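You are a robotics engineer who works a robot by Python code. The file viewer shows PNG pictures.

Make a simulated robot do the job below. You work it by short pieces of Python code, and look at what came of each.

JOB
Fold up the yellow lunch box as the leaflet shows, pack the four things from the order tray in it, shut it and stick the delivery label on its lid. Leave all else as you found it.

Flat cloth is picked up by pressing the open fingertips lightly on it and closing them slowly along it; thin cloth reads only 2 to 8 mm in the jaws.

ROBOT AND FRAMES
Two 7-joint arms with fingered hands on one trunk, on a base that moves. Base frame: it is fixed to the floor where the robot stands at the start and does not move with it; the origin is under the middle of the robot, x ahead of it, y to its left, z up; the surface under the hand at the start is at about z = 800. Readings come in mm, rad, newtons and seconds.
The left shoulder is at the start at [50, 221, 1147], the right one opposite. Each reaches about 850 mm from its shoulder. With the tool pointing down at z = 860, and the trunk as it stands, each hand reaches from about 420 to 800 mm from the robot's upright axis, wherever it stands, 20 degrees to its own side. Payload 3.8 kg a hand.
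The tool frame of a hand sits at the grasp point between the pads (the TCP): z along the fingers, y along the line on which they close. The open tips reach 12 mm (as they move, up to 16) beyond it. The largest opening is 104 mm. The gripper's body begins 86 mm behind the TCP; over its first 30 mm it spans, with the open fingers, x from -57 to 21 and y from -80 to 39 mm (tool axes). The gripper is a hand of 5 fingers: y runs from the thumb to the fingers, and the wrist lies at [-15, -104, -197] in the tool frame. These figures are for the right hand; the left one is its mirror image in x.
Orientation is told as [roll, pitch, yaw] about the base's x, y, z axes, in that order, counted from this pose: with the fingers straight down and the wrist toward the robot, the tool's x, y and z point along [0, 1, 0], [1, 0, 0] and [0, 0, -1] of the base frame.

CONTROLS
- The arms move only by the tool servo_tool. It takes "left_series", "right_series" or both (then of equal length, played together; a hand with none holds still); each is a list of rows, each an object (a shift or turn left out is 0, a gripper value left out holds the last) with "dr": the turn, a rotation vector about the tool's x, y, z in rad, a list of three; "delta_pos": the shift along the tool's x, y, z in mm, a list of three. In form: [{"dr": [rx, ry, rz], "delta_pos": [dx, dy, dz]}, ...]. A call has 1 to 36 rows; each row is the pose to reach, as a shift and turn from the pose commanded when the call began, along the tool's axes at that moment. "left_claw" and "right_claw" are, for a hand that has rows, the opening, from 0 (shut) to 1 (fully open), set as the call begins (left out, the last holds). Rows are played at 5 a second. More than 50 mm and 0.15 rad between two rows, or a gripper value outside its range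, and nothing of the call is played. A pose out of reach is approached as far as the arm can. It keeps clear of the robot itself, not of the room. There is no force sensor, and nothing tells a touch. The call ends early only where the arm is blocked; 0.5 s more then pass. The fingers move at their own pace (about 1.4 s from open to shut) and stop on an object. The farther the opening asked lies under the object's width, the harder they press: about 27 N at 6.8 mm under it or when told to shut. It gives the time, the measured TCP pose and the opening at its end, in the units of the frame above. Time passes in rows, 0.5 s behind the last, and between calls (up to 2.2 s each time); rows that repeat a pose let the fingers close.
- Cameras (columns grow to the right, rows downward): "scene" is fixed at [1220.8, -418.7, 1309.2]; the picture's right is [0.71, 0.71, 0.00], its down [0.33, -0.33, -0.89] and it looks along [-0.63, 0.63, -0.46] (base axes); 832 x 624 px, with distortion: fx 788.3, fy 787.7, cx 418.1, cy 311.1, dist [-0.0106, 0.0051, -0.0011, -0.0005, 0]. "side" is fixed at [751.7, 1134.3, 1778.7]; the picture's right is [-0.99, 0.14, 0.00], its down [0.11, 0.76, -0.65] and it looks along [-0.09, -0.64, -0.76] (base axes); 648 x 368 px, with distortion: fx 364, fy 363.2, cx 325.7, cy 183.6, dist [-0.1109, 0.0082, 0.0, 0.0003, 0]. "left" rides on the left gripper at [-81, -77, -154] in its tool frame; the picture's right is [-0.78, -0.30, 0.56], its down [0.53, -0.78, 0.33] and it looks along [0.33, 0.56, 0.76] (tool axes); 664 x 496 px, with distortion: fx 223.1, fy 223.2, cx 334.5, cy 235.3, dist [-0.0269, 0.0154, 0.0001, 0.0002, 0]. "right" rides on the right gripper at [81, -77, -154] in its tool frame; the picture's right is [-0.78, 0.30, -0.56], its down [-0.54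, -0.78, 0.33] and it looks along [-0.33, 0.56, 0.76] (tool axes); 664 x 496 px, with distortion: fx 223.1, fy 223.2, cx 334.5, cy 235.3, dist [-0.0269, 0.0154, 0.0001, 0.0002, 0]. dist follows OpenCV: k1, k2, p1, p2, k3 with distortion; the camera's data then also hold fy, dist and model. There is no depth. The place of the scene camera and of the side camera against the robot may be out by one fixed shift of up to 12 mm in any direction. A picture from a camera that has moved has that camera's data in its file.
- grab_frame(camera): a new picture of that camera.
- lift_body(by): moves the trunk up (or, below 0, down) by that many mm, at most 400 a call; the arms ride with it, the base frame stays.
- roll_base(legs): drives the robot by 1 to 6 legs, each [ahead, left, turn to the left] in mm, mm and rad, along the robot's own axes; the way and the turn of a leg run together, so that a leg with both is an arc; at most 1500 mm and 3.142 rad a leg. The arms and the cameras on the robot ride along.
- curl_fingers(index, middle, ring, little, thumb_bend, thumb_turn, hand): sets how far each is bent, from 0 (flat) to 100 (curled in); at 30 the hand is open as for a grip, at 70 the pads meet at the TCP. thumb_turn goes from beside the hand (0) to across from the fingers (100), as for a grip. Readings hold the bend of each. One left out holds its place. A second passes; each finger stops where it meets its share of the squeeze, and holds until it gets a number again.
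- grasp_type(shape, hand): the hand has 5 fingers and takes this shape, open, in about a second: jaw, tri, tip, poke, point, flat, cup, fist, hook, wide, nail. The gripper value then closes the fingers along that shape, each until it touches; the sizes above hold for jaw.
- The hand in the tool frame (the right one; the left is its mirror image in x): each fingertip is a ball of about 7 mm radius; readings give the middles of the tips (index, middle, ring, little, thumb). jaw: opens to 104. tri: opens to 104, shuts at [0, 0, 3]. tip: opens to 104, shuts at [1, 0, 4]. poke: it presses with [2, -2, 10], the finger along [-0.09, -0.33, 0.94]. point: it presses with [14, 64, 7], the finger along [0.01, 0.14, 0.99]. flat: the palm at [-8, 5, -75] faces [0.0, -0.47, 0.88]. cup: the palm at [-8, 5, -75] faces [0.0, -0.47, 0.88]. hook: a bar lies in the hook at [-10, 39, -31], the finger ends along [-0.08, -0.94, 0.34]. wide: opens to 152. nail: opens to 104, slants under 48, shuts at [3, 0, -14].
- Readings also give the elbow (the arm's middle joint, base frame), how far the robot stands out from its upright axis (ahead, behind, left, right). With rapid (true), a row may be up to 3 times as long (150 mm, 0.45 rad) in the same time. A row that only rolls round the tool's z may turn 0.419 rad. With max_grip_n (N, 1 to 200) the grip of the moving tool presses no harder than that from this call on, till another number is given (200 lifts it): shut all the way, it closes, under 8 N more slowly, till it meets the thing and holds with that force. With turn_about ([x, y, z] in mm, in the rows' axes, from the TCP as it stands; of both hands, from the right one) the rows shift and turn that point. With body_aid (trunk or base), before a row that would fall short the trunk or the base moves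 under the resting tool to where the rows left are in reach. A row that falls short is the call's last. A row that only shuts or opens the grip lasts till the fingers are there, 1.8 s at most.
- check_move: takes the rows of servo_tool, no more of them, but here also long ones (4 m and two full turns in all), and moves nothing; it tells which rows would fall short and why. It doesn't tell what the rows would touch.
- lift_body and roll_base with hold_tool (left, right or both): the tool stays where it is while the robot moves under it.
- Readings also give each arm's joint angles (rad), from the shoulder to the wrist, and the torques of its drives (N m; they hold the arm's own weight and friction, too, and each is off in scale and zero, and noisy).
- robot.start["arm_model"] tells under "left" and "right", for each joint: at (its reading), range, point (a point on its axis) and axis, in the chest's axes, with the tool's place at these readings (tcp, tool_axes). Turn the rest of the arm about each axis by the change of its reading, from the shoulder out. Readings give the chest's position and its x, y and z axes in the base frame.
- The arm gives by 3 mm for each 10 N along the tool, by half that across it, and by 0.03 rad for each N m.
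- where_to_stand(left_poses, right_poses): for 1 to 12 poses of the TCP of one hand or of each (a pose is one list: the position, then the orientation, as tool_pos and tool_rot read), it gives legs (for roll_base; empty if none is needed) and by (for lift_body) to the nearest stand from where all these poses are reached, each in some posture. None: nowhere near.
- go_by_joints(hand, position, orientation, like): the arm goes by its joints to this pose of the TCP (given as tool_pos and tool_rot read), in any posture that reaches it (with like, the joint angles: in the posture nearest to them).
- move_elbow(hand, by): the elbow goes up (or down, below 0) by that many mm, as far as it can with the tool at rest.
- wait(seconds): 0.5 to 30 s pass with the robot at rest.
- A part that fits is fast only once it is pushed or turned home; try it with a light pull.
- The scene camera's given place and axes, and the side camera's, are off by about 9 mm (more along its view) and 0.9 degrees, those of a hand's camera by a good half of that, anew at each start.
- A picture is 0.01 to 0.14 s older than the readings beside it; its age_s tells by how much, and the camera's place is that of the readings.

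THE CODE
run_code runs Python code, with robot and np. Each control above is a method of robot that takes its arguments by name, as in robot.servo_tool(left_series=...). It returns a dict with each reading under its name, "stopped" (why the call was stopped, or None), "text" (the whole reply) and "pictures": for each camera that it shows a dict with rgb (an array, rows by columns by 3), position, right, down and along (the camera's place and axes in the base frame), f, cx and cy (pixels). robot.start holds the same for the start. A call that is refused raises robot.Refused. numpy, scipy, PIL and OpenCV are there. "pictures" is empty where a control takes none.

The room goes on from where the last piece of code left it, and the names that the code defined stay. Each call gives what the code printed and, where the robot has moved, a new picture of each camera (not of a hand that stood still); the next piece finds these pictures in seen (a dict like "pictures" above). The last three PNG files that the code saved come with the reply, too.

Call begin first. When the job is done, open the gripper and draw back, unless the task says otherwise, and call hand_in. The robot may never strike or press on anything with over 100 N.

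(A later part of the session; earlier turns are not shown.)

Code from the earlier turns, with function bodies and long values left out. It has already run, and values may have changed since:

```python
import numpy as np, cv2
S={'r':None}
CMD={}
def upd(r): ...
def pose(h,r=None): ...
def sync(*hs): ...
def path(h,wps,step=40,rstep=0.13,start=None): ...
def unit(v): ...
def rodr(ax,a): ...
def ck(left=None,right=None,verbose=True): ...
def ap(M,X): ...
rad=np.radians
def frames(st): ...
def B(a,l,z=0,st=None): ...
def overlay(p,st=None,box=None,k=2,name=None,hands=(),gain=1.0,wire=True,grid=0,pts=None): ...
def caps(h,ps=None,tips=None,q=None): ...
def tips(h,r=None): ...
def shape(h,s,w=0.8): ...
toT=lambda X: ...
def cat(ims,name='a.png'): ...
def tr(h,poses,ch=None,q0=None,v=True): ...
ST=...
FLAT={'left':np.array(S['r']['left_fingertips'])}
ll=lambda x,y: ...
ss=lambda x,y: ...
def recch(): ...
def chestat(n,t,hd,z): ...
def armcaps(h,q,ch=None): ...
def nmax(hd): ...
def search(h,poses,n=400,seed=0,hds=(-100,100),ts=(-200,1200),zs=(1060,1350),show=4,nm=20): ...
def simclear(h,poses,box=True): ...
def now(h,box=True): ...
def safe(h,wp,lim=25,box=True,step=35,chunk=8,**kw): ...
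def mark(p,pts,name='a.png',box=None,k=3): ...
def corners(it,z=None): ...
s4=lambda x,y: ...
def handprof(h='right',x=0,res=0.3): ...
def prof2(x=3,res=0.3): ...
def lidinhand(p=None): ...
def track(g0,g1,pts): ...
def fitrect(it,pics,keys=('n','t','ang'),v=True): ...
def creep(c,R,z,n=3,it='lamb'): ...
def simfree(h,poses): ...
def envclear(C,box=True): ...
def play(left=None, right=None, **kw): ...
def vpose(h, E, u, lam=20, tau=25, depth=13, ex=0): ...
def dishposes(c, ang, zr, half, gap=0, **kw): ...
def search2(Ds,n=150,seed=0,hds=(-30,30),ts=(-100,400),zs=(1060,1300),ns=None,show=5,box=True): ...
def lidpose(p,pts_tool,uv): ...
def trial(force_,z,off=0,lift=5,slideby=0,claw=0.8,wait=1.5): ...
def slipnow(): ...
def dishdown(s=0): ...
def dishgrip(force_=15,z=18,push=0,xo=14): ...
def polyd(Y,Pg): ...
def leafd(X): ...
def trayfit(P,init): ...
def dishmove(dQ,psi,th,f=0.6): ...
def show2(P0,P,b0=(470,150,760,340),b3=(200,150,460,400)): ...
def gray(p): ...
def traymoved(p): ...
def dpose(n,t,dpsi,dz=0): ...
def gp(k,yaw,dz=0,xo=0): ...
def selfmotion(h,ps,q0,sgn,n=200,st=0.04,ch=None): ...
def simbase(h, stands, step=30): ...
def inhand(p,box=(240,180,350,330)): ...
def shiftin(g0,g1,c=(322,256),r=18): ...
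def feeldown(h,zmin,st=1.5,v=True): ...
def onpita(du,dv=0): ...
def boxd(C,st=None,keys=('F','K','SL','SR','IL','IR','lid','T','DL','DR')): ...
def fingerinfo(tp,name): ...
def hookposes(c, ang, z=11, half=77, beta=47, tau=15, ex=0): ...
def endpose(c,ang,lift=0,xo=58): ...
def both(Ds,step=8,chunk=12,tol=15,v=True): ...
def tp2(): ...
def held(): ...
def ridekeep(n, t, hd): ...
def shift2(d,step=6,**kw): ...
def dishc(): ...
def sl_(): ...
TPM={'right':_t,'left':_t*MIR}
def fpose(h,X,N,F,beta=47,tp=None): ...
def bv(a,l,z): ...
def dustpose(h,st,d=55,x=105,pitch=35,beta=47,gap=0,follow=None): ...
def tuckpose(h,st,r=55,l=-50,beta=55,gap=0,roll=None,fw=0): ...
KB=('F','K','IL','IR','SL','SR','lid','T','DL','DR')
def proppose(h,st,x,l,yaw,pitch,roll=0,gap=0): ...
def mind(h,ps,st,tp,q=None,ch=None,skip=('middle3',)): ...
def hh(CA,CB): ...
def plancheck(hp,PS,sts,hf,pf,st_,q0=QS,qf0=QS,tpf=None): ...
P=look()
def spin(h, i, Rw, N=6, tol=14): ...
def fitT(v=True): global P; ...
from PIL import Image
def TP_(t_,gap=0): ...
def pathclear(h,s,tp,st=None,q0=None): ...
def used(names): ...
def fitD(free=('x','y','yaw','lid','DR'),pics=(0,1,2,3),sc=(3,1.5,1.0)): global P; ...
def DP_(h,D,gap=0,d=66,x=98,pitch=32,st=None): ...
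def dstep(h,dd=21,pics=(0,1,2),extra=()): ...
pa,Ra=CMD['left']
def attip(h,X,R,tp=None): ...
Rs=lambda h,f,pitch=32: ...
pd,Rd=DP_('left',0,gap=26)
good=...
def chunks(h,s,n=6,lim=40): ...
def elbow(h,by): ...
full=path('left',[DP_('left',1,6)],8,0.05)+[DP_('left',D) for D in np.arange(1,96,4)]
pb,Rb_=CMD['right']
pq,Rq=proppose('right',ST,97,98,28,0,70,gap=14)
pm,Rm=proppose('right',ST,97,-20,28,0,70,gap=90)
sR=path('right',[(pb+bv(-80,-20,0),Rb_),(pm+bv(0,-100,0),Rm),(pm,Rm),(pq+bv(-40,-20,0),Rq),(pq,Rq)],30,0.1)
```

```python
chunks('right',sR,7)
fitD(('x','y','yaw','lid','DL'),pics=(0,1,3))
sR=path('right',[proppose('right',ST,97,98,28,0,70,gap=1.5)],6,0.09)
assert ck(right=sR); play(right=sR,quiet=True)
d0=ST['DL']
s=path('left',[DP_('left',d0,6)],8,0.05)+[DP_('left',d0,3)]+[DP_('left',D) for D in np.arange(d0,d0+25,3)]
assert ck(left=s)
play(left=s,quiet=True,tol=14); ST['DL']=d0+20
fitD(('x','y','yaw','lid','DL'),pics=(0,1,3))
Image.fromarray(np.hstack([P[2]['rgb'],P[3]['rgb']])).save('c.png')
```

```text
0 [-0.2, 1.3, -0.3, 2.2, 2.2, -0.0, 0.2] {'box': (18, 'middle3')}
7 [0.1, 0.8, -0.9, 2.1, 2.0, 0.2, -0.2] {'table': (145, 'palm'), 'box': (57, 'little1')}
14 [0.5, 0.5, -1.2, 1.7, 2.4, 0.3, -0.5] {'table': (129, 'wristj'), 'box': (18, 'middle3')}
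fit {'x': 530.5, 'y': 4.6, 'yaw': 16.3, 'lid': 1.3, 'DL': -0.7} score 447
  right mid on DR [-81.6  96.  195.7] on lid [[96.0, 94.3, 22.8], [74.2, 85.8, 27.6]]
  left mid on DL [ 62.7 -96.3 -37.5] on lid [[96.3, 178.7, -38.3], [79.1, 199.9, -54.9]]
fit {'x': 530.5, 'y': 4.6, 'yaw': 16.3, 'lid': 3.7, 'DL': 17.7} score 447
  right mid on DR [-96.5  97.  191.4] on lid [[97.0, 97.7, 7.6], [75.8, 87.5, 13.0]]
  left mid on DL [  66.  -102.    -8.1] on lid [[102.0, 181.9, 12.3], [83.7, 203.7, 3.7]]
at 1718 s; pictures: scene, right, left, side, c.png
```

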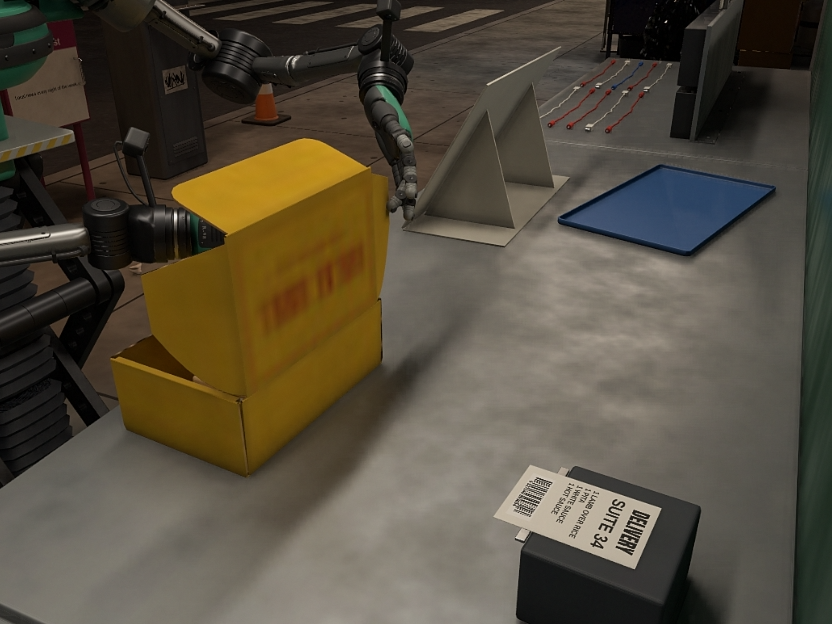

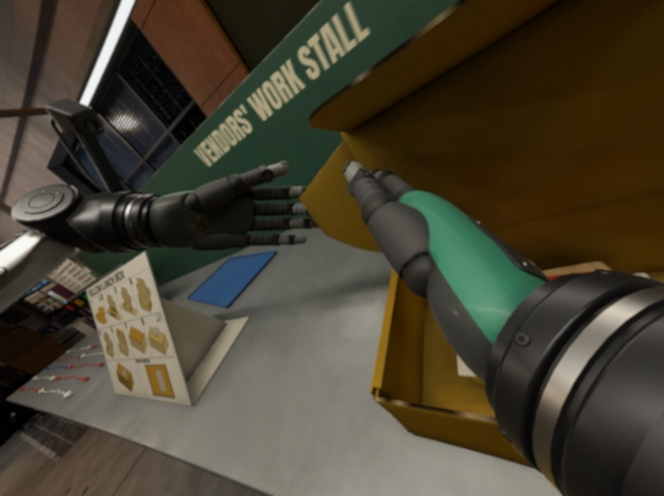

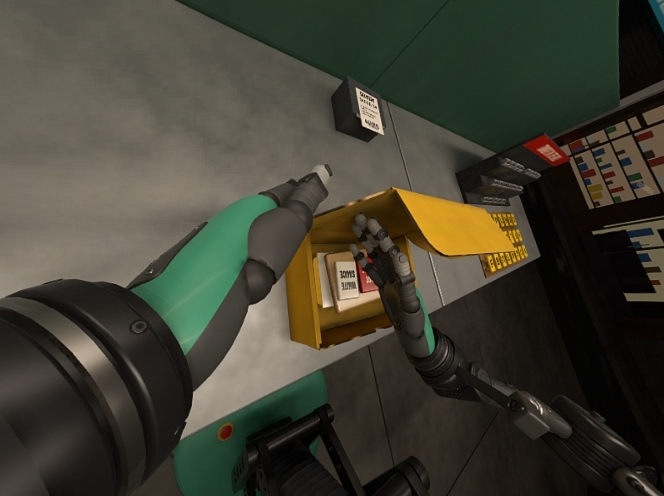

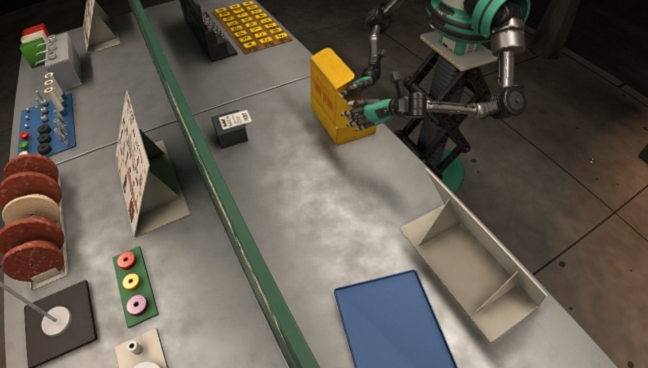

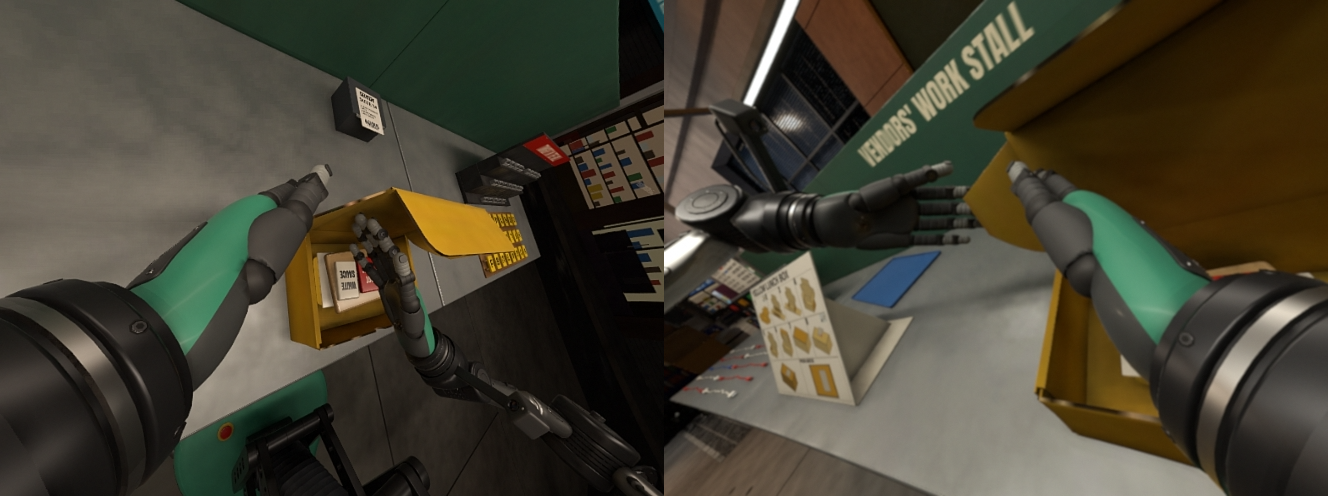

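```python
if dstep('left',23,pics=(0,1,3)): dstep('left',23,pics=(0,1,3))
Image.fromarray(np.hstack([P[2]['rgb'],P[3]['rgb']])).save('c.png')
```

```text
fit {'x': 530.0, 'y': 4.6, 'yaw': 16.3, 'lid': 2.5, 'DL': 32.3} score 480
  right mid on DR [-95.3  96.9 190.6] on lid [[96.9, 96.5, 8.3], [75.6, 87.4, 14.2]]
  left mid on DL [ 67.9 -98.1   6.1] on lid [[98.1, 170.6, 41.5], [81.9, 194.9, 33.1]]
fit {'x': 529.5, 'y': 1.6, 'yaw': 17.1, 'lid': 3.1, 'DL': 54.9} score 468
  right mid on DR [-99.3  95.3 196.3] on lid [[95.3, 103.3, 7.6], [75.7, 89.4, 10.7]]
  left mid on DL [ 64.9 -98.8  -5.3] on lid [[98.8, 158.1, 50.0], [84.3, 188.0, 43.4]]
at 1723 s; pictures: scene, left, side, c.png
```

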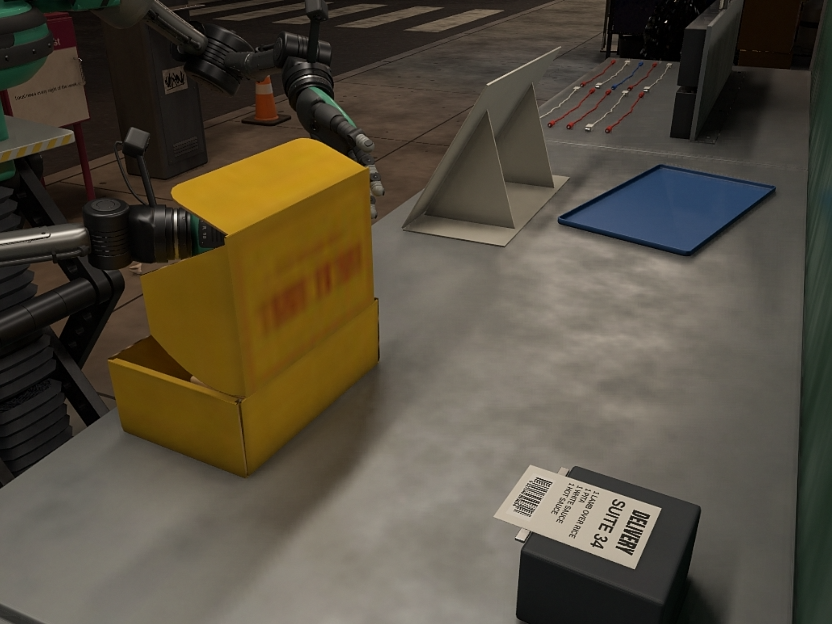

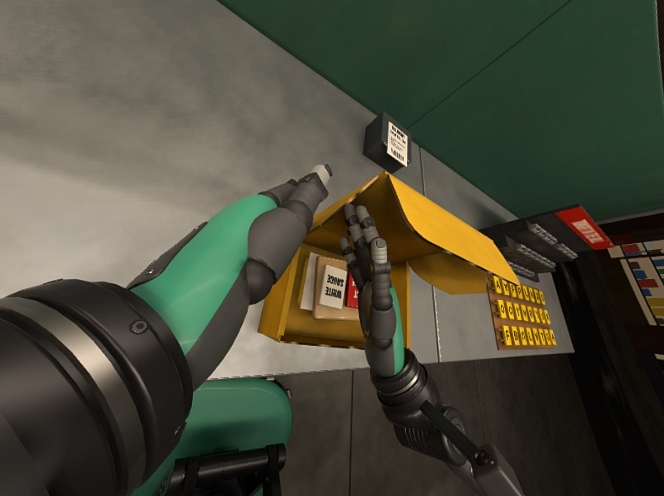

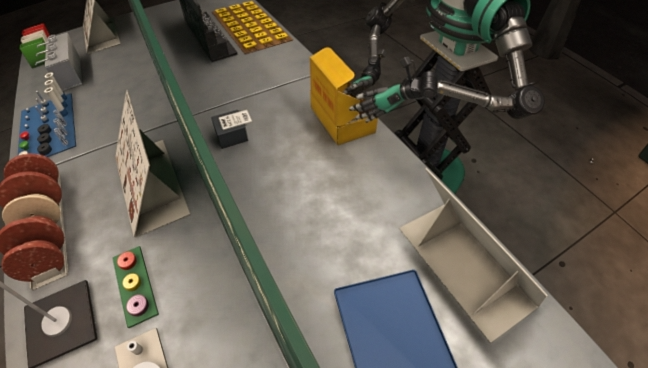

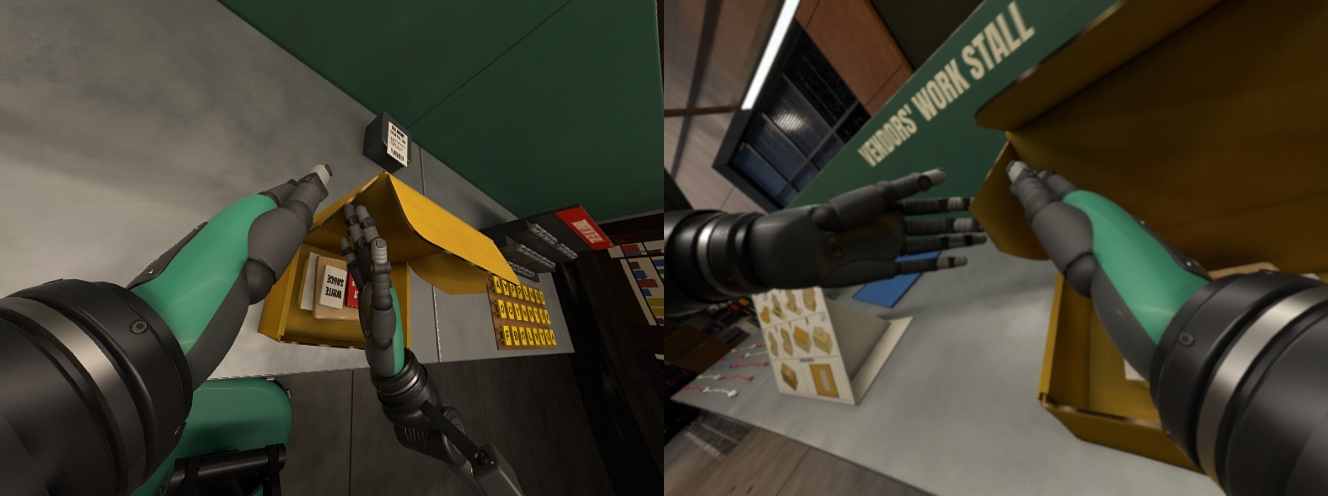

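```python
def Dtip(h):
    Ml=frames(ST)['lid']; q=(tips(h)[1]-Ml[:3,3])@Ml[:3,:3]; u=abs(q[1])-116.5; v=q[2]
    return float(np.degrees(np.arctan2(v,u)+np.arcsin(8.4/np.hypot(u,v))))
def dstep(h,dd=21,pics=(0,1,2)):
    k='DR' if h=='right' else 'DL'; d0=Dtip(h); ST[k]=d0; b0=dict(ST)
    s=path(h,[DP_(h,d0+4)],4,0.04)+[DP_(h,D) for D in np.arange(d0+7,d0+dd+2.1,3)]
    assert ck(**{h:s})
    play(**{h:s},quiet=True,tol=14); ST[k]=Dtip(h)
    fitD(('x','y','yaw','lid'),pics=pics); ST[k]=Dtip(h); print('  D',round(ST[k],1))
    return np.hypot(ST['x']-b0['x'],ST['y']-b0['y'])<5 and abs(ST['yaw']-b0['yaw'])<2.5
ok=dstep('left',12,pics=(0,1,3))
p_,R_=CMD['right']
sR=path('right',[(p_+bv(-3,-24,0),R_)],8,0.09); assert ck(right=sR); play(right=sR,quiet=True)
if ok: dstep('left',12,pics=(0,1,3))
Image.fromarray(np.hstack([P[2]['rgb'],P[3]['rgb']])).save('c.png')
```

```text
fit {'x': 529.0, 'y': 1.6, 'yaw': 17.1, 'lid': 0.5} score 470
  right mid on DR [-95.   98.1 190.7] on lid [[98.1, 96.4, 8.6], [75.2, 88.4, 14.0]]
  left mid on DL [ 68.8 -95.8  -7.2] on lid [[95.8, 141.3, 64.6], [80.3, 171.8, 62.5]]
  D 76.0
fit {'x': 529.5, 'y': 1.1, 'yaw': 17.2, 'lid': -0.1} score 500
  right mid on DR [-82.   96.5 173.5] on lid [[96.5, 75.1, 11.7], [74.4, 65.8, 18.2]]
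  left mid on DL [ 69.9 -96.9  -9. ] on lid [[96.9, 121.0, 70.3], [82.0, 152.6, 71.2]]
  D 93.2
at 1729 s; pictures: scene, right, left, side, c.png
```

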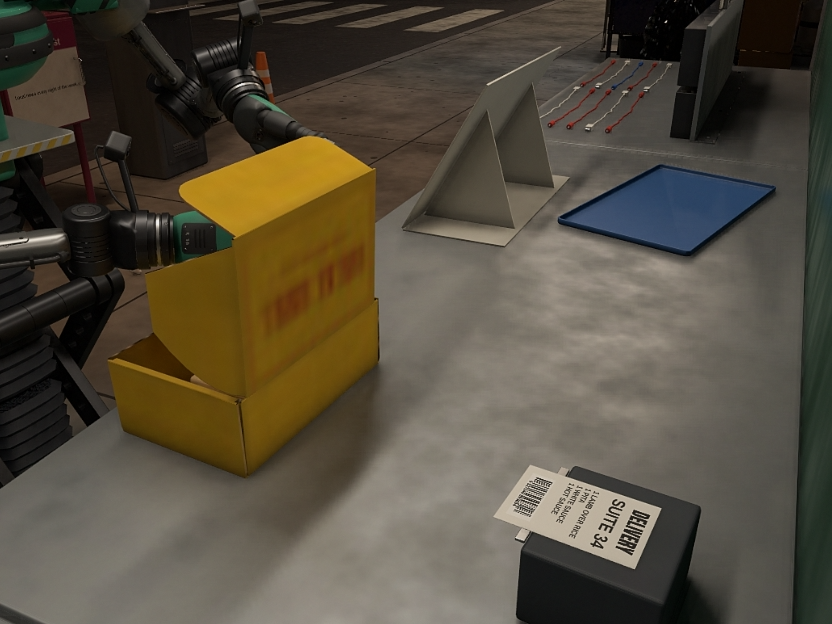

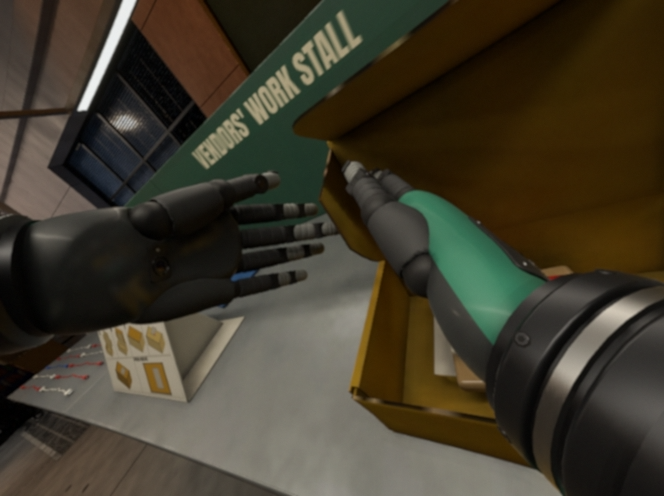

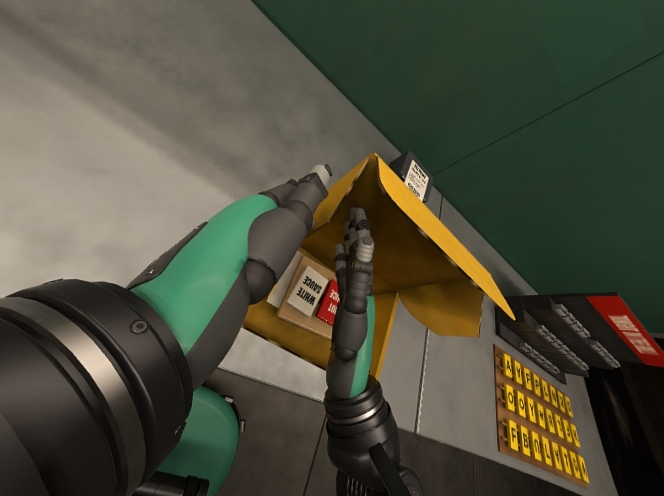

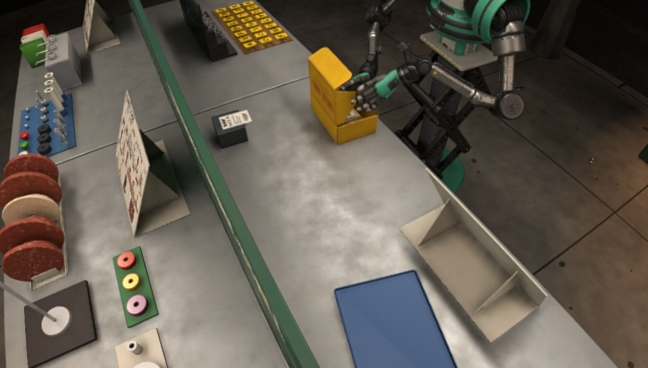

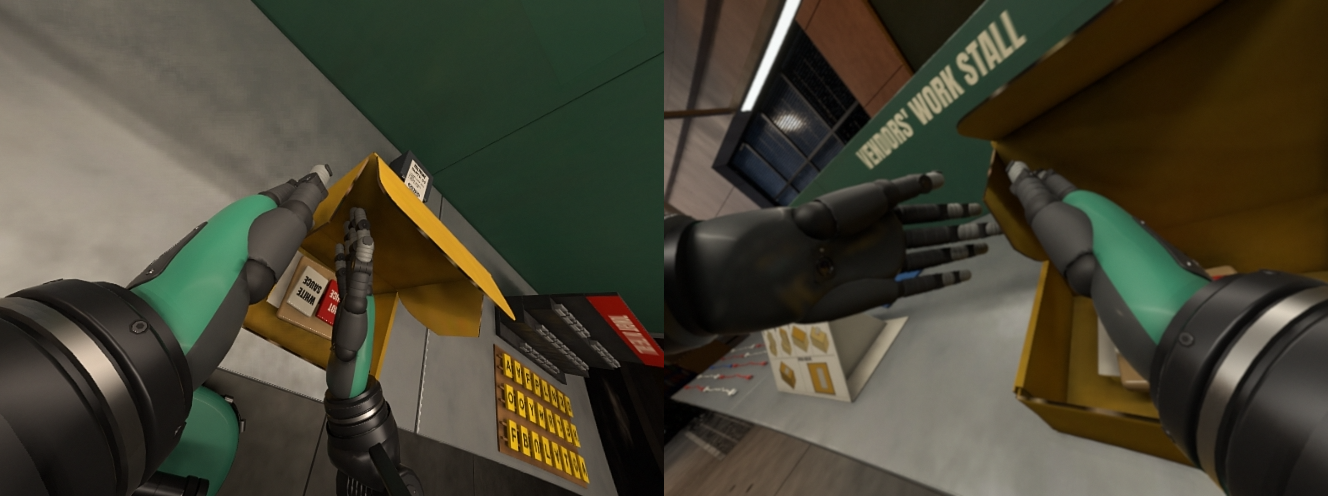

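```python
s=path('left',[DP_('left',88)],4,0.04)+[DP_('left',D) for D in np.arange(84,52,-4)]+[DP_('left',54,g) for g in (8,18,30)]
assert ck(left=s); play(left=s,quiet=True,tol=14)
p_,R_=CMD['right']
sR=path('right',[(p_+bv(-40,-20,0),R_),(p_+bv(-70,-80,0),R_)],20,0.09); assert ck(right=sR); play(right=sR,quiet=True)
ST['DL']=61; ST['lid']=1.0
fitD(('x','y','yaw','lid','T','DR','DL'))
print(ST)
cat([overlay(P[2],ST,(0,0,664,496),1),overlay(P[3],ST,(0,0,664,496),1)],'c.png')
print(S['r']['left_joint angles'],S['r']['right_joint angles'])
```

```text
fit {'x': 528.5, 'y': 1.6, 'yaw': 17.2, 'lid': -0.6, 'T': 66.6, 'DR': 60.0, 'DL': 59.4} score 718
  right mid on DR [ 14.9  95.  137.4] on lid [[95.0, -5.0, 81.6], [72.9, -15.6, 87.0]]
  left mid on DL [ 64.3 -98.  -34.2] on lid [[98.0, 178.7, 37.9], [83.2, 210.2, 26.6]]
{'x': 528.5, 'y': 1.6, 'yaw': 17.2, 'F': 88.8, 'pitch': 0, 'z': 801.2, 'roll': 0, 'K': 88.35, 'lid': -0.6, 'T': 66.6, 'SL': 90, 'SR': 90, 'DR': 60.0, 'DL': 59.4, 'FR': 90, 'KR': 90, 'FL': 90, 'KL': 90, 'IL': 180, 'IR': 180}
[0.204, 0.922, -0.251, 1.96, 1.36, -0.827, 1.225] [0.19, 0.799, -0.916, 2.049, 2.133, 0.218, -0.293]
at 1733 s; pictures: scene, right, left, side, c.png
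```

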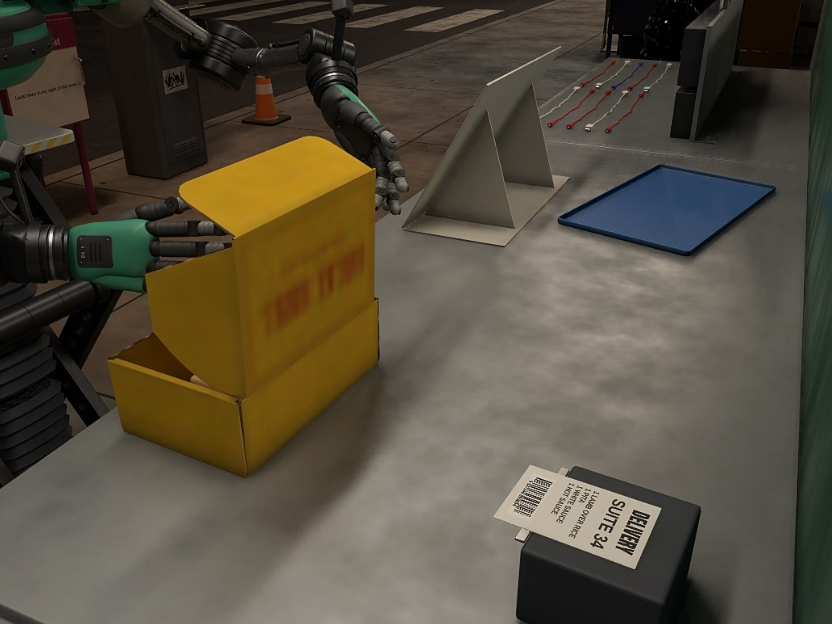

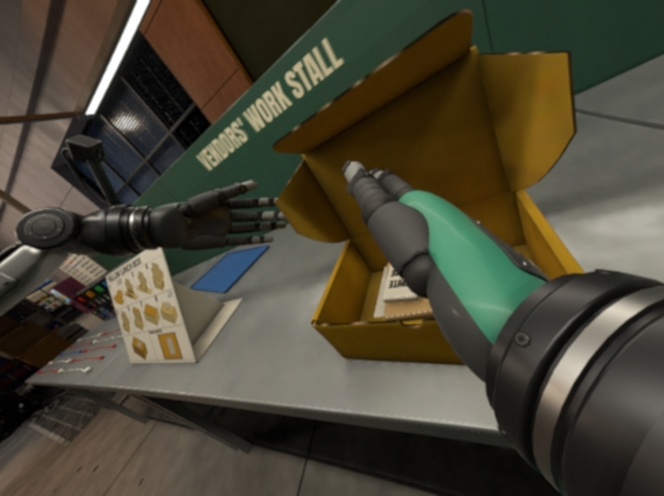

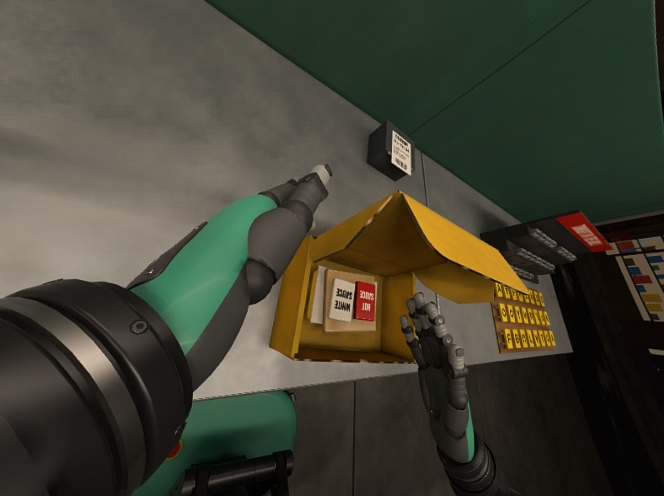

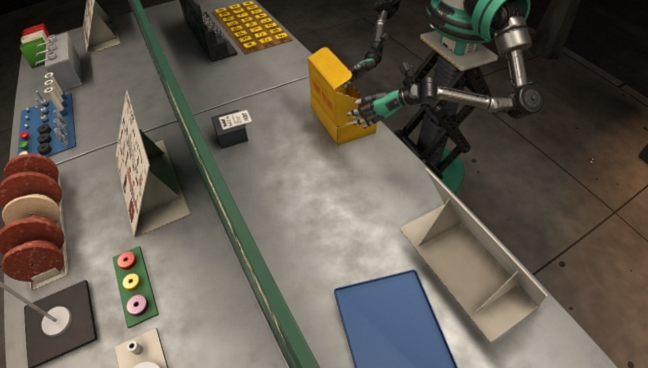

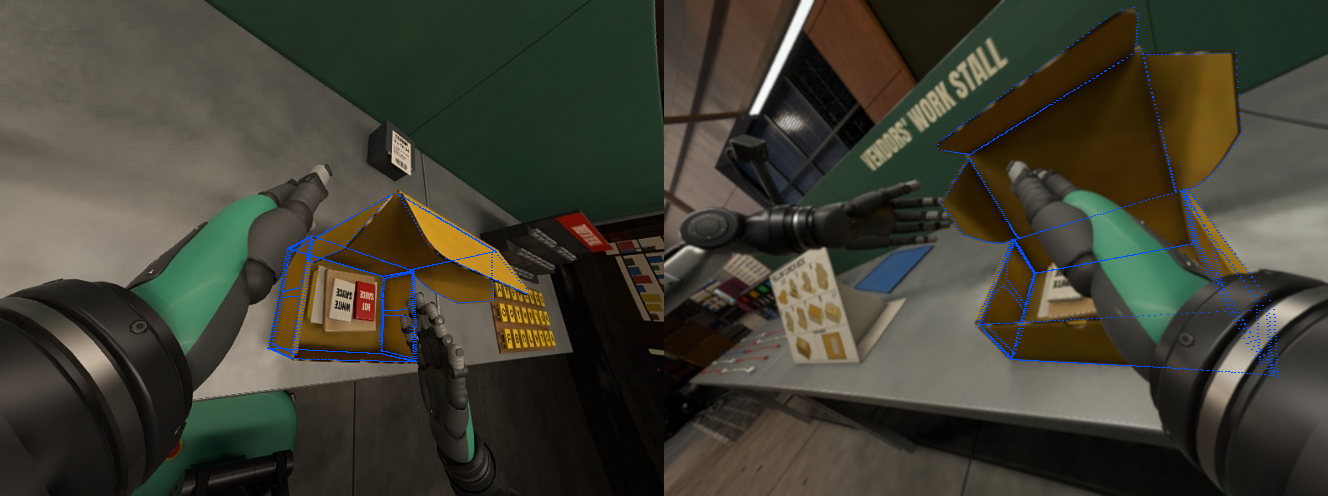

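```python
def FP_(h,phi,D,x=124,d=44,fol=68,pitch=30,gap=0,st=None):
    k='DR' if h=='right' else 'DL'
    return dustpose(h,dict(st or ST,lid=phi,**{k:D}),d,x,pitch,47,gap,fol)
def lidtop(h,phi,x=125,l=30,fw=15,beta=55,gap=0,roll=None,st=None):
    st=dict(st or ST,lid=phi); M=frames(st)['lid']; X=ap(M,[x,l,-8.4-gap]); Mo=frames(dict(st,lid=phi if roll is None else roll))['lid']; sg=1 if h=='right' else -1
    return fpose(h,X,Mo[:3,2],Mo[:3,1]*sg*np.cos(rad(fw))-Mo[:3,0]*np.sin(rad(fw)),beta)
print(KB)
bc=toT(B(0,0,0)); print(bc)
def stand(a): 
    q=toT(B(a,0,0)); return q[0],q[1]
for fol,pitch in ((68,30),(60,30),(55,20),(60,15),(68,45)):
    print('fol',fol,pitch,[mind('right',FP_('right',ph,95,fol=fol,pitch=pitch),dict(ST,lid=ph,DR=95),TPM['right']) for ph in (0,30,45,52,57)])
    for a in (-560,-630,-700):
        for z in (1200,1260):
            n_,t_=stand(a); ch=chestat(n_,t_,ST['yaw']-21.2,z)
            W,M_,Q=tr('right',[FP_('right',ph,95,fol=fol,pitch=pitch) for ph in (0,15,30,45,57)],ch,[0.2,0.5,-0.4,2.1,0.6,-1.0,1.7],v=False)
            print('    ',a,z,round(W,1),round(M_,2),Q[0].round(1).tolist(),Q[-1].round(1).tolist())
```

```text
('F', 'K', 'IL', 'IR', 'SL', 'SR', 'lid', 'T', 'DL', 'DR')
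[ 493.3 -189.6  800. ]
fol 68 30 [(12.4, 'DR', 'middle2'), (12.1, 'DR', 'middle2'), (12.0, 'DR', 'middle2'), (11.9, 'DR', 'middle2'), (11.9, 'DR', 'middle2')]
     -560 1200 0.0 0.22 [0.5, 0.5, -0.3, 2.1, 0.8, -1.2, 1.7] [-0.0, 0.6, -0.2, 2.3, 0.6, -1.0, 1.6]
     -560 1260 0.0 0.37 [0.4, 0.5, -0.3, 2.0, 0.7, -1.0, 1.6] [-0.1, 0.5, -0.2, 2.1, 0.6, -0.8, 1.5]
     -630 1200 0.0 0.47 [0.7, 0.5, -0.3, 1.8, 0.8, -1.1, 1.6] [0.3, 0.5, -0.3, 2.0, 0.7, -0.9, 1.6]
     -630 1260 0.0 0.62 [0.6, 0.5, -0.4, 1.7, 0.8, -0.9, 1.5] [0.2, 0.5, -0.3, 1.9, 0.7, -0.8, 1.5]
     -700 1200 0.0 0.75 [0.9, 0.4, -0.4, 1.4, 0.9, -1.0, 1.4] [0.5, 0.5, -0.4, 1.8, 0.8, -0.9, 1.5]
     -700 1260 0.0 0.76 [0.8, 0.4, -0.4, 1.3, 0.9, -0.9, 1.3] [0.4, 0.5, -0.4, 1.6, 0.8, -0.7, 1.4]
fol 60 30 [(12.7, 'DR', 'middle2'), (12.4, 'DR', 'middle2'), (12.3, 'DR', 'middle2'), (12.2, 'DR', 'middle2'), (12.2, 'DR', 'middle2')]
     -560 1200 0.0 0.28 [0.5, 0.6, -0.3, 2.0, 1.0, -1.1, 1.5] [0.0, 0.7, -0.2, 2.2, 0.9, -0.9, 1.5]
     -560 1260 0.0 0.43 [0.4, 0.6, -0.3, 1.9, 1.0, -1.0, 1.4] [-0.0, 0.7, -0.3, 2.1, 0.9, -0.7, 1.4]
     -630 1200 0.0 0.54 [0.7, 0.5, -0.4, 1.7, 1.0, -1.1, 1.4] [0.3, 0.7, -0.3, 2.0, 1.0, -0.9, 1.4]
     -630 1260 0.0 0.7 [0.6, 0.5, -0.4, 1.6, 1.1, -0.9, 1.3] [0.3, 0.6, -0.4, 1.8, 1.0, -0.7, 1.3]
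     -700 1200 0.0 0.82 [0.9, 0.4, -0.4, 1.3, 1.1, -1.0, 1.2] [0.6, 0.6, -0.4, 1.7, 1.1, -0.9, 1.3]
     -700 1260 0.0 0.79 [0.9, 0.4, -0.5, 1.2, 1.1, -0.9, 1.1] [0.5, 0.5, -0.5, 1.5, 1.1, -0.8, 1.1]
fol 55 20 [(13.2, 'DR', 'middle2'), (12.8, 'DR', 'index3'), (12.7, 'DR', 'index3'), (12.7, 'DR', 'index3'), (12.7, 'DR', 'index3')]
     -560 1200 0.0 0.35 [0.4, 0.7, -0.2, 2.0, 1.2, -0.9, 1.3] [-0.1, 0.8, -0.1, 2.1, 1.2, -0.6, 1.1]
     -560 1260 0.0 0.52 [0.3, 0.7, -0.3, 1.8, 1.3, -0.7, 1.1] [-0.1, 0.8, -0.3, 2.0, 1.4, -0.5, 0.9]
     -630 1200 0.0 0.6 [0.6, 0.6, -0.3, 1.7, 1.3, -0.9, 1.1] [0.2, 0.7, -0.3, 1.9, 1.3, -0.7, 1.0]
     -630 1260 0.0 0.78 [0.6, 0.6, -0.4, 1.5, 1.4, -0.8, 0.9] [0.2, 0.6, -0.3, 1.7, 1.4, -0.6, 0.8]
     -700 1200 0.0 0.85 [0.9, 0.4, -0.4, 1.3, 1.3, -0.9, 0.9] [0.5, 0.6, -0.3, 1.6, 1.3, -0.7, 0.9]
     -700 1260 0.0 0.81 [0.8, 0.4, -0.4, 1.1, 1.4, -0.8, 0.7] [0.4, 0.5, -0.3, 1.4, 1.5, -0.7, 0.7]
fol 60 15 [(13.2, 'DR', 'middle2'), (13.1, 'DR', 'middle2'), (13.0, 'DR', 'middle2'), (13.0, 'DR', 'middle2'), (12.3, 'SR', 'ring3')]
     -560 1200 0.0 0.32 [0.3, 0.7, -0.2, 2.0, 1.1, -0.7, 1.3] [-0.1, 0.7, -0.2, 2.2, 1.1, -0.4, 1.2]
     -560 1260 0.0 0.5 [0.2, 0.7, -0.4, 1.9, 1.2, -0.5, 1.2] [-0.1, 0.8, -0.4, 2.0, 1.3, -0.2, 1.0]
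     -630 1200 0.0 0.56 [0.5, 0.6, -0.3, 1.7, 1.2, -0.7, 1.2] [0.1, 0.7, -0.3, 1.9, 1.2, -0.5, 1.1]
     -630 1260 0.0 0.75 [0.5, 0.6, -0.4, 1.6, 1.3, -0.6, 1.0] [0.1, 0.6, -0.4, 1.7, 1.4, -0.4, 0.8]
     -700 1200 0.0 0.84 [0.8, 0.5, -0.4, 1.4, 1.3, -0.7, 1.0] [0.4, 0.6, -0.3, 1.7, 1.3, -0.6, 0.9]
     -700 1260 0.0 0.82 [0.7, 0.4, -0.5, 1.2, 1.4, -0.6, 0.8] [0.3, 0.5, -0.4, 1.4, 1.5, -0.5, 0.6]
fol 68 45 [(11.7, 'DR', 'middle2'), (11.4, 'DR', 'middle2'), (11.2, 'DR', 'middle2'), (11.1, 'DR', 'middle2'), (11.1, 'DR', 'middle2')]
     -560 1200 0.0 0.29 [0.8, 0.6, -0.4, 1.9, 0.9, -1.4, 1.8] [0.4, 0.8, -0.4, 2.2, 0.8, -1.2, 1.9]
     -560 1260 0.0 0.42 [0.6, 0.5, -0.4, 1.9, 0.8, -1.3, 1.7] [0.2, 0.7, -0.4, 2.1, 0.7, -1.1, 1.8]
     -630 1200 0.0 0.56 [0.9, 0.5, -0.5, 1.6, 0.9, -1.4, 1.7] [0.6, 0.7, -0.5, 2.0, 0.8, -1.2, 1.8]
     -630 1260 0.0 0.69 [0.8, 0.4, -0.5, 1.5, 0.8, -1.2, 1.6] [0.4, 0.6, -0.5, 1.8, 0.8, -1.1, 1.7]
     -700 1200 0.0 0.73 [1.1, 0.3, -0.5, 1.2, 0.9, -1.3, 1.5] [0.8, 0.6, -0.6, 1.6, 0.9, -1.1, 1.7]
     -700 1260 0.0 0.7 [1.0, 0.3, -0.5, 1.1, 0.9, -1.1, 1.4] [0.7, 0.5, -0.6, 1.5, 0.9, -1.0, 1.6]
at 1733 s; pictures: none, as the robot has not moved
```

```python
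def TK_(phi,T_,r=58,l=-10,beta=47,fw=-10,gap=0,psi=None,st=None,h='right'):
    st=dict(st or ST,lid=phi,T=T_,DR=89,DL=89)
    return tuckpose(h,st,r,l,beta,gap,roll=(T_ if psi is None else psi-phi),fw=fw)
seq=[(57,67),(57,80),(57,92),(57,103),(61,105),(65,106)]
for a,z in ((-630,1200),(-630,1260),(-690,1200)):
    n_,t_=stand(a); ch=chestat(n_,t_,ST['yaw']-21.2,z); print('stand',a,z)
    for beta,fw,psi in ((47,-10,150),(35,-10,150),(25,-10,150),(25,-25,150),(25,-10,135),(10,-15,145)):
        ps_=[TK_(ph,T_,beta=beta,fw=fw,psi=psi) for ph,T_ in seq]
        W,M_,Q=tr('right',ps_,ch,[0.4,0.6,-0.3,1.7,1.3,-0.6,0.6],v=False)
        cl=[mind('right',p_,dict(ST,lid=ph,T=T_,DR=89,DL=89),TPM['right'],q,ch) for p_,(ph,T_),q in zip(ps_,seq,Q)]
        print('  ',beta,fw,psi,round(W,1),round(M_,2),Q[-1].round(1).tolist(),cl[0],cl[3],cl[-1],envclear(caps('right',ps_[-1],TPM['right'])+armcaps('right',Q[-1],ch),False)['table'])
    for fw,beta,roll in ((15,45,75),(35,45,75),(35,35,80)):
        phs=(57,66,80,92); ps_=[lidtop('left',ph,fw=fw,beta=beta,roll=roll) for ph in phs]
        W,M_,Q=tr('left',ps_,ch,[0.4,0.6,-0.3,1.7,1.3,-0.6,-0.3],v=False)
        print('   L',fw,beta,roll,round(W,1),round(M_,2),Q[0].round(1).tolist(),[mind('left',p_,dict(ST,lid=ph,T=90,DR=89,DL=89),TPM['left'],q,ch) for p_,ph,q in zip(ps_,phs,Q)])
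```

```text
stand -630 1200
   47 -10 150 0.0 0.41 [0.8, 0.3, -0.3, 1.0, 1.7, -1.4, -2.6] (-4.9, 'T', 'thumb1') (1.6, 'T', 'thumb1') (-12.9, 'F', 'thumb1') (38, 'cam')
   35 -10 150 15.1 0.04 [1.2, 0.1, -0.3, 0.1, 1.7, -1.7, -3.0] (-5.9, 'T', 'palm') (-11.7, 'T', 'palm') (-16.0, 'SR', 'thumb1') (13, 'cam')
   25 -10 150 67.4 0.04 [1.2, 0.1, -0.3, 0.1, 1.7, -1.8, -3.0] (-12.9, 'T', 'palm') (-15.7, 'DR', 'thumb1') (-15.6, 'DR', 'thumb1') (-9, 'cam')
   25 -25 150 75.1 0.13 [1.1, 0.1, -0.4, 0.4, 1.7, -1.9, -2.8] (-12.0, 'T', 'palm') (-14.8, 'DR', 'thumb1') (-15.0, 'lid', 'palm') (43, 'cam')
   25 -10 135 70.7 0.17 [1.0, 0.1, -0.2, 0.4, 1.8, -1.8, -2.6] (-14.9, 'T', 'palm') (-15.5, 'IR', 'thumb1') (-15.5, 'IR', 'thumb1') (-15, 'cam')
   10 -15 145 142.7 0.07 [1.0, 0.1, -0.4, 0.4, 1.8, -1.9, -2.7] (-15.2, 'DR', 'palm') (-15.9, 'IR', 'thumb1') (-15.9, 'IR', 'thumb1') (-34, 'cam')
   L 15 45 75 0.0 0.71 [0.8, 0.4, -0.4, 1.1, 1.9, -1.2, -1.1] [(-0.4, 'lid', 'palm'), (5.6, 'lid', 'palm'), (9.4, 'lid', 'middle2'), (9.3, 'SL', 'thumb1')]
   L 35 45 75 0.0 0.86 [0.5, 0.5, -0.4, 1.6, 1.5, -0.8, -0.7] [(5.5, 'lid', 'palm'), (8.2, 'lid', 'middle2'), (9.7, 'lid', 'middle2'), (10.6, 'lid', 'middle2')]
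   L 35 35 80 0.0 0.64 [0.4, 0.4, -0.3, 1.5, 1.7, -0.7, -1.1] [(-11.9, 'lid', 'palm'), (-6.8, 'lid', 'palm'), (1.8, 'lid', 'palm'), (2.9, 'SL', 'palm')]
stand -630 1260
   47 -10 150 0.2 0.1 [0.9, 0.1, -0.3, 0.4, 1.7, -1.5, -2.9] (-4.9, 'T', 'thumb1') (1.6, 'T', 'thumb1') (-12.9, 'F', 'thumb1') (38, 'cam')
   35 -10 150 82.2 0.04 [1.1, 0.1, -0.3, 0.1, 1.7, -1.7, -3.0] (-5.9, 'T', 'palm') (-11.7, 'T', 'palm') (-16.0, 'SR', 'thumb1') (13, 'cam')
   25 -10 150 124.6 0.2 [0.9, 0.1, -0.3, 0.4, 1.7, -1.8, -2.8] (-12.9, 'T', 'palm') (-15.7, 'DR', 'thumb1') (-15.6, 'DR', 'thumb1') (-9, 'cam')
   25 -25 150 120.5 0.16 [1.0, 0.1, -0.5, 0.4, 1.6, -1.8, -2.8] (-12.0, 'T', 'palm') (-14.8, 'DR', 'thumb1') (-15.0, 'lid', 'palm') (43, 'cam')
   25 -10 135 115.7 0.18 [0.9, 0.1, -0.2, 0.4, 1.8, -1.8, -2.7] (-14.9, 'T', 'palm') (-15.5, 'IR', 'thumb1') (-15.5, 'IR', 'thumb1') (-15, 'cam')
   10 -15 145 187.9 0.06 [0.9, 0.1, -0.3, 0.4, 1.7, -1.9, -2.8] (-15.2, 'DR', 'palm') (-15.9, 'IR', 'thumb1') (-15.9, 'IR', 'thumb1') (-34, 'cam')
   L 15 45 75 0.0 0.51 [0.8, 0.3, -0.4, 0.7, 1.9, -1.3, -1.4] [(-0.4, 'lid', 'palm'), (5.6, 'lid', 'palm'), (9.4, 'lid', 'middle2'), (9.3, 'SL', 'thumb1')]
   L 35 45 75 0.0 0.74 [0.5, 0.4, -0.4, 1.4, 1.6, -0.8, -0.9] [(5.5, 'lid', 'palm'), (8.2, 'lid', 'middle2'), (9.7, 'lid', 'middle2'), (10.6, 'lid', 'middle2')]
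   L 35 35 80 0.0 0.54 [0.4, 0.3, -0.3, 1.3, 1.8, -0.8, -1.4] [(-11.9, 'lid', 'palm'), (-6.8, 'lid', 'palm'), (1.8, 'lid', 'palm'), (2.9, 'SL', 'palm')]
stand -690 1200
   47 -10 150 10.9 0.04 [1.2, 0.1, -0.3, 0.1, 1.6, -1.5, -2.9] (-4.9, 'T', 'thumb1') (1.6, 'T', 'thumb1') (-12.9, 'F', 'thumb1') (38, 'cam')
   35 -10 150 72.9 0.21 [1.0, 0.2, -0.3, 0.4, 1.7, -1.6, -2.8] (-5.9, 'T', 'palm') (-11.7, 'T', 'palm') (-16.0, 'SR', 'thumb1') (13, 'cam')
   25 -10 150 120.5 0.2 [1.0, 0.1, -0.3, 0.4, 1.7, -1.8, -2.8] (-12.9, 'T', 'palm') (-15.7, 'DR', 'thumb1') (-15.6, 'DR', 'thumb1') (-9, 'cam')
   25 -25 150 130.6 0.1 [1.3, 0.1, -0.5, 0.1, 1.7, -1.8, -2.9] (-12.0, 'T', 'palm') (-14.8, 'DR', 'thumb1') (-15.0, 'lid', 'palm') (43, 'cam')
   25 -10 135 126.9 0.18 [1.0, 0.1, -0.2, 0.4, 1.8, -1.8, -2.6] (-14.9, 'T', 'palm') (-15.5, 'IR', 'thumb1') (-15.5, 'IR', 'thumb1') (-15, 'cam')
   10 -15 145 192.4 0.04 [1.2, 0.1, -0.3, 0.2, 1.8, -2.0, -2.8] (-15.2, 'DR', 'palm') (-15.9, 'IR', 'thumb1') (-15.9, 'IR', 'thumb1') (-34, 'cam')
   L 15 45 75 0.3 0.27 [1.1, 0.2, -0.4, 0.4, 1.8, -1.4, -1.4] [(-0.4, 'lid', 'palm'), (5.6, 'lid', 'palm'), (9.4, 'lid', 'middle2'), (9.3, 'SL', 'thumb1')]
   L 35 45 75 0.0 0.75 [0.7, 0.4, -0.5, 1.3, 1.6, -0.9, -0.8] [(5.5, 'lid', 'palm'), (8.2, 'lid', 'middle2'), (9.7, 'lid', 'middle2'), (10.6, 'lid', 'middle2')]
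   L 35 35 80 0.0 0.57 [0.6, 0.3, -0.3, 1.2, 1.8, -0.8, -1.2] [(-11.9, 'lid', 'palm'), (-6.8, 'lid', 'palm'), (1.8, 'lid', 'palm'), (2.9, 'SL', 'palm')]
at 1733 s; pictures: none, as the robot has not moved
```

```python
def TK_(phi,T_,r=55,l=-10,yaw=25,pitch=6,roll=0,gap=0,st=None):
    h='right'; st=dict(st or ST,lid=phi,T=T_); M=frames(st)['T']
    F=bv(np.cos(rad(yaw))*np.cos(rad(pitch)),np.sin(rad(yaw))*np.cos(rad(pitch)),-np.sin(rad(pitch))); N=unit(np.array([0,0,-1.])-F*(-F[2])); N=rodr(F,rad(roll))@N
    p,R=fpose(h,ap(M,[r,l,-8.4]),N,F,53,FLAT[h]); zmax=(((p+FLAT[h][:4]@R.T)-M[:3,3])@M[:3,2]).max()
    return p-M[:3,2]*(8.4+gap+zmax),R
seq=[(57,67),(57,80),(57,92),(57,103),(61,105),(65,106)]
for a,z in ((-690,1200),(-690,1260),(-740,1200)):
    n_,t_=stand(a); ch=chestat(n_,t_,ST['yaw']-21.2,z); print('stand',a,z)
    for yaw,pitch in ((20,6),(30,6),(30,15)):
        ps_=[TK_(ph,T_,yaw=yaw,pitch=pitch) for ph,T_ in seq]
        W,M_,Q=tr('right',ps_,ch,[0.0,0.2,-0.3,1.8,0.8,-0.5,-0.7],v=False)
        cl=[mind('right',p_,dict(ST,lid=ph,T=T_,DR=89,DL=89),FLAT['right'],q,ch,skip=()) for p_,(ph,T_),q in zip(ps_,seq,Q)]
        Fc=boxd(caps('right',ps_[-1],FLAT['right']),ST,('F',))
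        print('  ',yaw,pitch,round(W,1),round(M_,2),Q[0].round(1).tolist(),Q[-1].round(1).tolist(),cl[0],cl[3],cl[-1],Fc,envclear(caps('right',ps_[-1],FLAT['right'])+armcaps('right',Q[-1],ch),False)['table'])
    for fw,beta,roll in ((35,55,70),(45,55,70)):
        phs=(57,66,80,92); ps_=[lidtop('left',ph,fw=fw,beta=beta,roll=roll) for ph in phs]
        W,M_,Q=tr('left',ps_,ch,[0.4,0.6,-0.3,1.7,1.3,-0.6,-0.3],v=False)
        print('   L',fw,beta,roll,round(W,1),round(M_,2),Q[0].round(1).tolist(),[mind('left',p_,dict(ST,lid=ph,T=90,DR=89,DL=89),TPM['left'],q,ch) for p_,ph,q in zip(ps_,phs,Q)])
```

```text
stand -690 1200
   20 6 0.0 0.39 [0.0, -0.0, -0.3, 2.0, -0.0, -0.8, -0.0] [0.2, 0.3, -0.5, 1.9, -0.1, -0.6, 0.4] (0.0, 'T', 'middle3') (0.0, 'T', 'middle3') (0.0, 'T', 'middle3') {'F': (13.7, 'ring3')} (110, 'palm')
   30 6 0.0 0.49 [0.1, 0.1, -0.3, 2.0, 0.4, -0.8, -0.3] [0.2, 0.3, -0.4, 1.8, 0.4, -0.6, -0.0] (0.0, 'T', 'ring3') (0.0, 'T', 'ring3') (0.0, 'T', 'ring3') {'F': (11.8, 'little3')} (110, 'palm')
   30 15 0.0 0.45 [0.2, 0.1, -0.3, 2.1, 0.3, -1.1, -0.2] [0.3, 0.4, -0.5, 1.9, 0.4, -0.8, 0.1] (0.0, 'T', 'ring3') (0.0, 'T', 'ring3') (0.0, 'T', 'ring3') {'F': (15.1, 'middle3')} (123, 'palm')
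   L 35 55 70 0.0 0.84 [0.9, 0.4, -0.6, 1.2, 1.5, -1.0, -0.6] [(9.5, 'lid', 'middle2'), (10.5, 'lid', 'middle2'), (11.6, 'lid', 'middle2'), (11.9, 'lid', 'middle2')]
   L 45 55 70 0.0 0.87 [0.8, 0.5, -0.6, 1.4, 1.2, -1.0, -0.2] [(9.2, 'lid', 'middle2'), (10.5, 'lid', 'middle2'), (11.8, 'lid', 'middle2'), (12.3, 'lid', 'middle2')]
stand -690 1260
   20 6 0.0 0.35 [-0.0, -0.0, -0.3, 1.8, 0.0, -0.6, -0.1] [0.1, 0.2, -0.5, 1.6, -0.1, -0.4, 0.4] (0.0, 'T', 'middle3') (0.0, 'T', 'middle3') (0.0, 'T', 'middle3') {'F': (13.7, 'ring3')} (110, 'palm')
   30 6 0.0 0.51 [0.0, 0.1, -0.3, 1.8, 0.5, -0.6, -0.4] [0.2, 0.3, -0.5, 1.6, 0.4, -0.4, -0.2] (0.0, 'T', 'ring3') (0.0, 'T', 'ring3') (0.0, 'T', 'ring3') {'F': (11.8, 'little3')} (110, 'palm')
   30 15 0.0 0.51 [0.1, 0.1, -0.3, 1.9, 0.3, -0.9, -0.2] [0.2, 0.3, -0.5, 1.7, 0.4, -0.7, -0.0] (0.0, 'T', 'ring3') (0.0, 'T', 'ring3') (0.0, 'T', 'ring3') {'F': (15.1, 'middle3')} (123, 'palm')
   L 35 55 70 0.0 0.73 [0.9, 0.4, -0.6, 1.0, 1.6, -1.0, -0.8] [(9.5, 'lid', 'middle2'), (10.5, 'lid', 'middle2'), (11.6, 'lid', 'middle2'), (11.9, 'lid', 'middle2')]
   L 45 55 70 0.0 0.81 [0.8, 0.4, -0.6, 1.3, 1.3, -0.9, -0.4] [(9.2, 'lid', 'middle2'), (10.5, 'lid', 'middle2'), (11.8, 'lid', 'middle2'), (12.3, 'lid', 'middle2')]
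stand -740 1200
   20 6 0.0 0.39 [0.2, -0.0, -0.3, 1.9, 0.0, -0.8, -0.0] [0.3, 0.2, -0.5, 1.7, -0.0, -0.6, 0.4] (0.0, 'T', 'middle3') (0.0, 'T', 'middle3') (0.0, 'T', 'middle3') {'F': (13.7, 'ring3')} (110, 'palm')
   30 6 0.0 0.51 [0.2, 0.1, -0.3, 1.8, 0.4, -0.8, -0.3] [0.3, 0.3, -0.5, 1.6, 0.4, -0.5, -0.1] (0.0, 'T', 'ring3') (0.0, 'T', 'ring3') (0.0, 'T', 'ring3') {'F': (11.8, 'little3')} (110, 'palm')
   30 15 0.0 0.51 [0.3, 0.1, -0.3, 1.9, 0.4, -1.0, -0.2] [0.4, 0.3, -0.5, 1.7, 0.4, -0.8, 0.0] (0.0, 'T', 'ring3') (0.0, 'T', 'ring3') (0.0, 'T', 'ring3') {'F': (15.1, 'middle3')} (123, 'palm')
   L 35 55 70 0.0 0.7 [1.1, 0.3, -0.6, 0.8, 1.5, -1.1, -0.8] [(9.5, 'lid', 'middle2'), (10.5, 'lid', 'middle2'), (11.6, 'lid', 'middle2'), (11.9, 'lid', 'middle2')]
   L 45 55 70 0.0 0.76 [1.0, 0.4, -0.6, 1.1, 1.3, -1.0, -0.4] [(9.2, 'lid', 'middle2'), (10.5, 'lid', 'middle2'), (11.8, 'lid', 'middle2'), (12.3, 'lid', 'middle2')]
at 1733 s; pictures: none, as the robot has not moved
```

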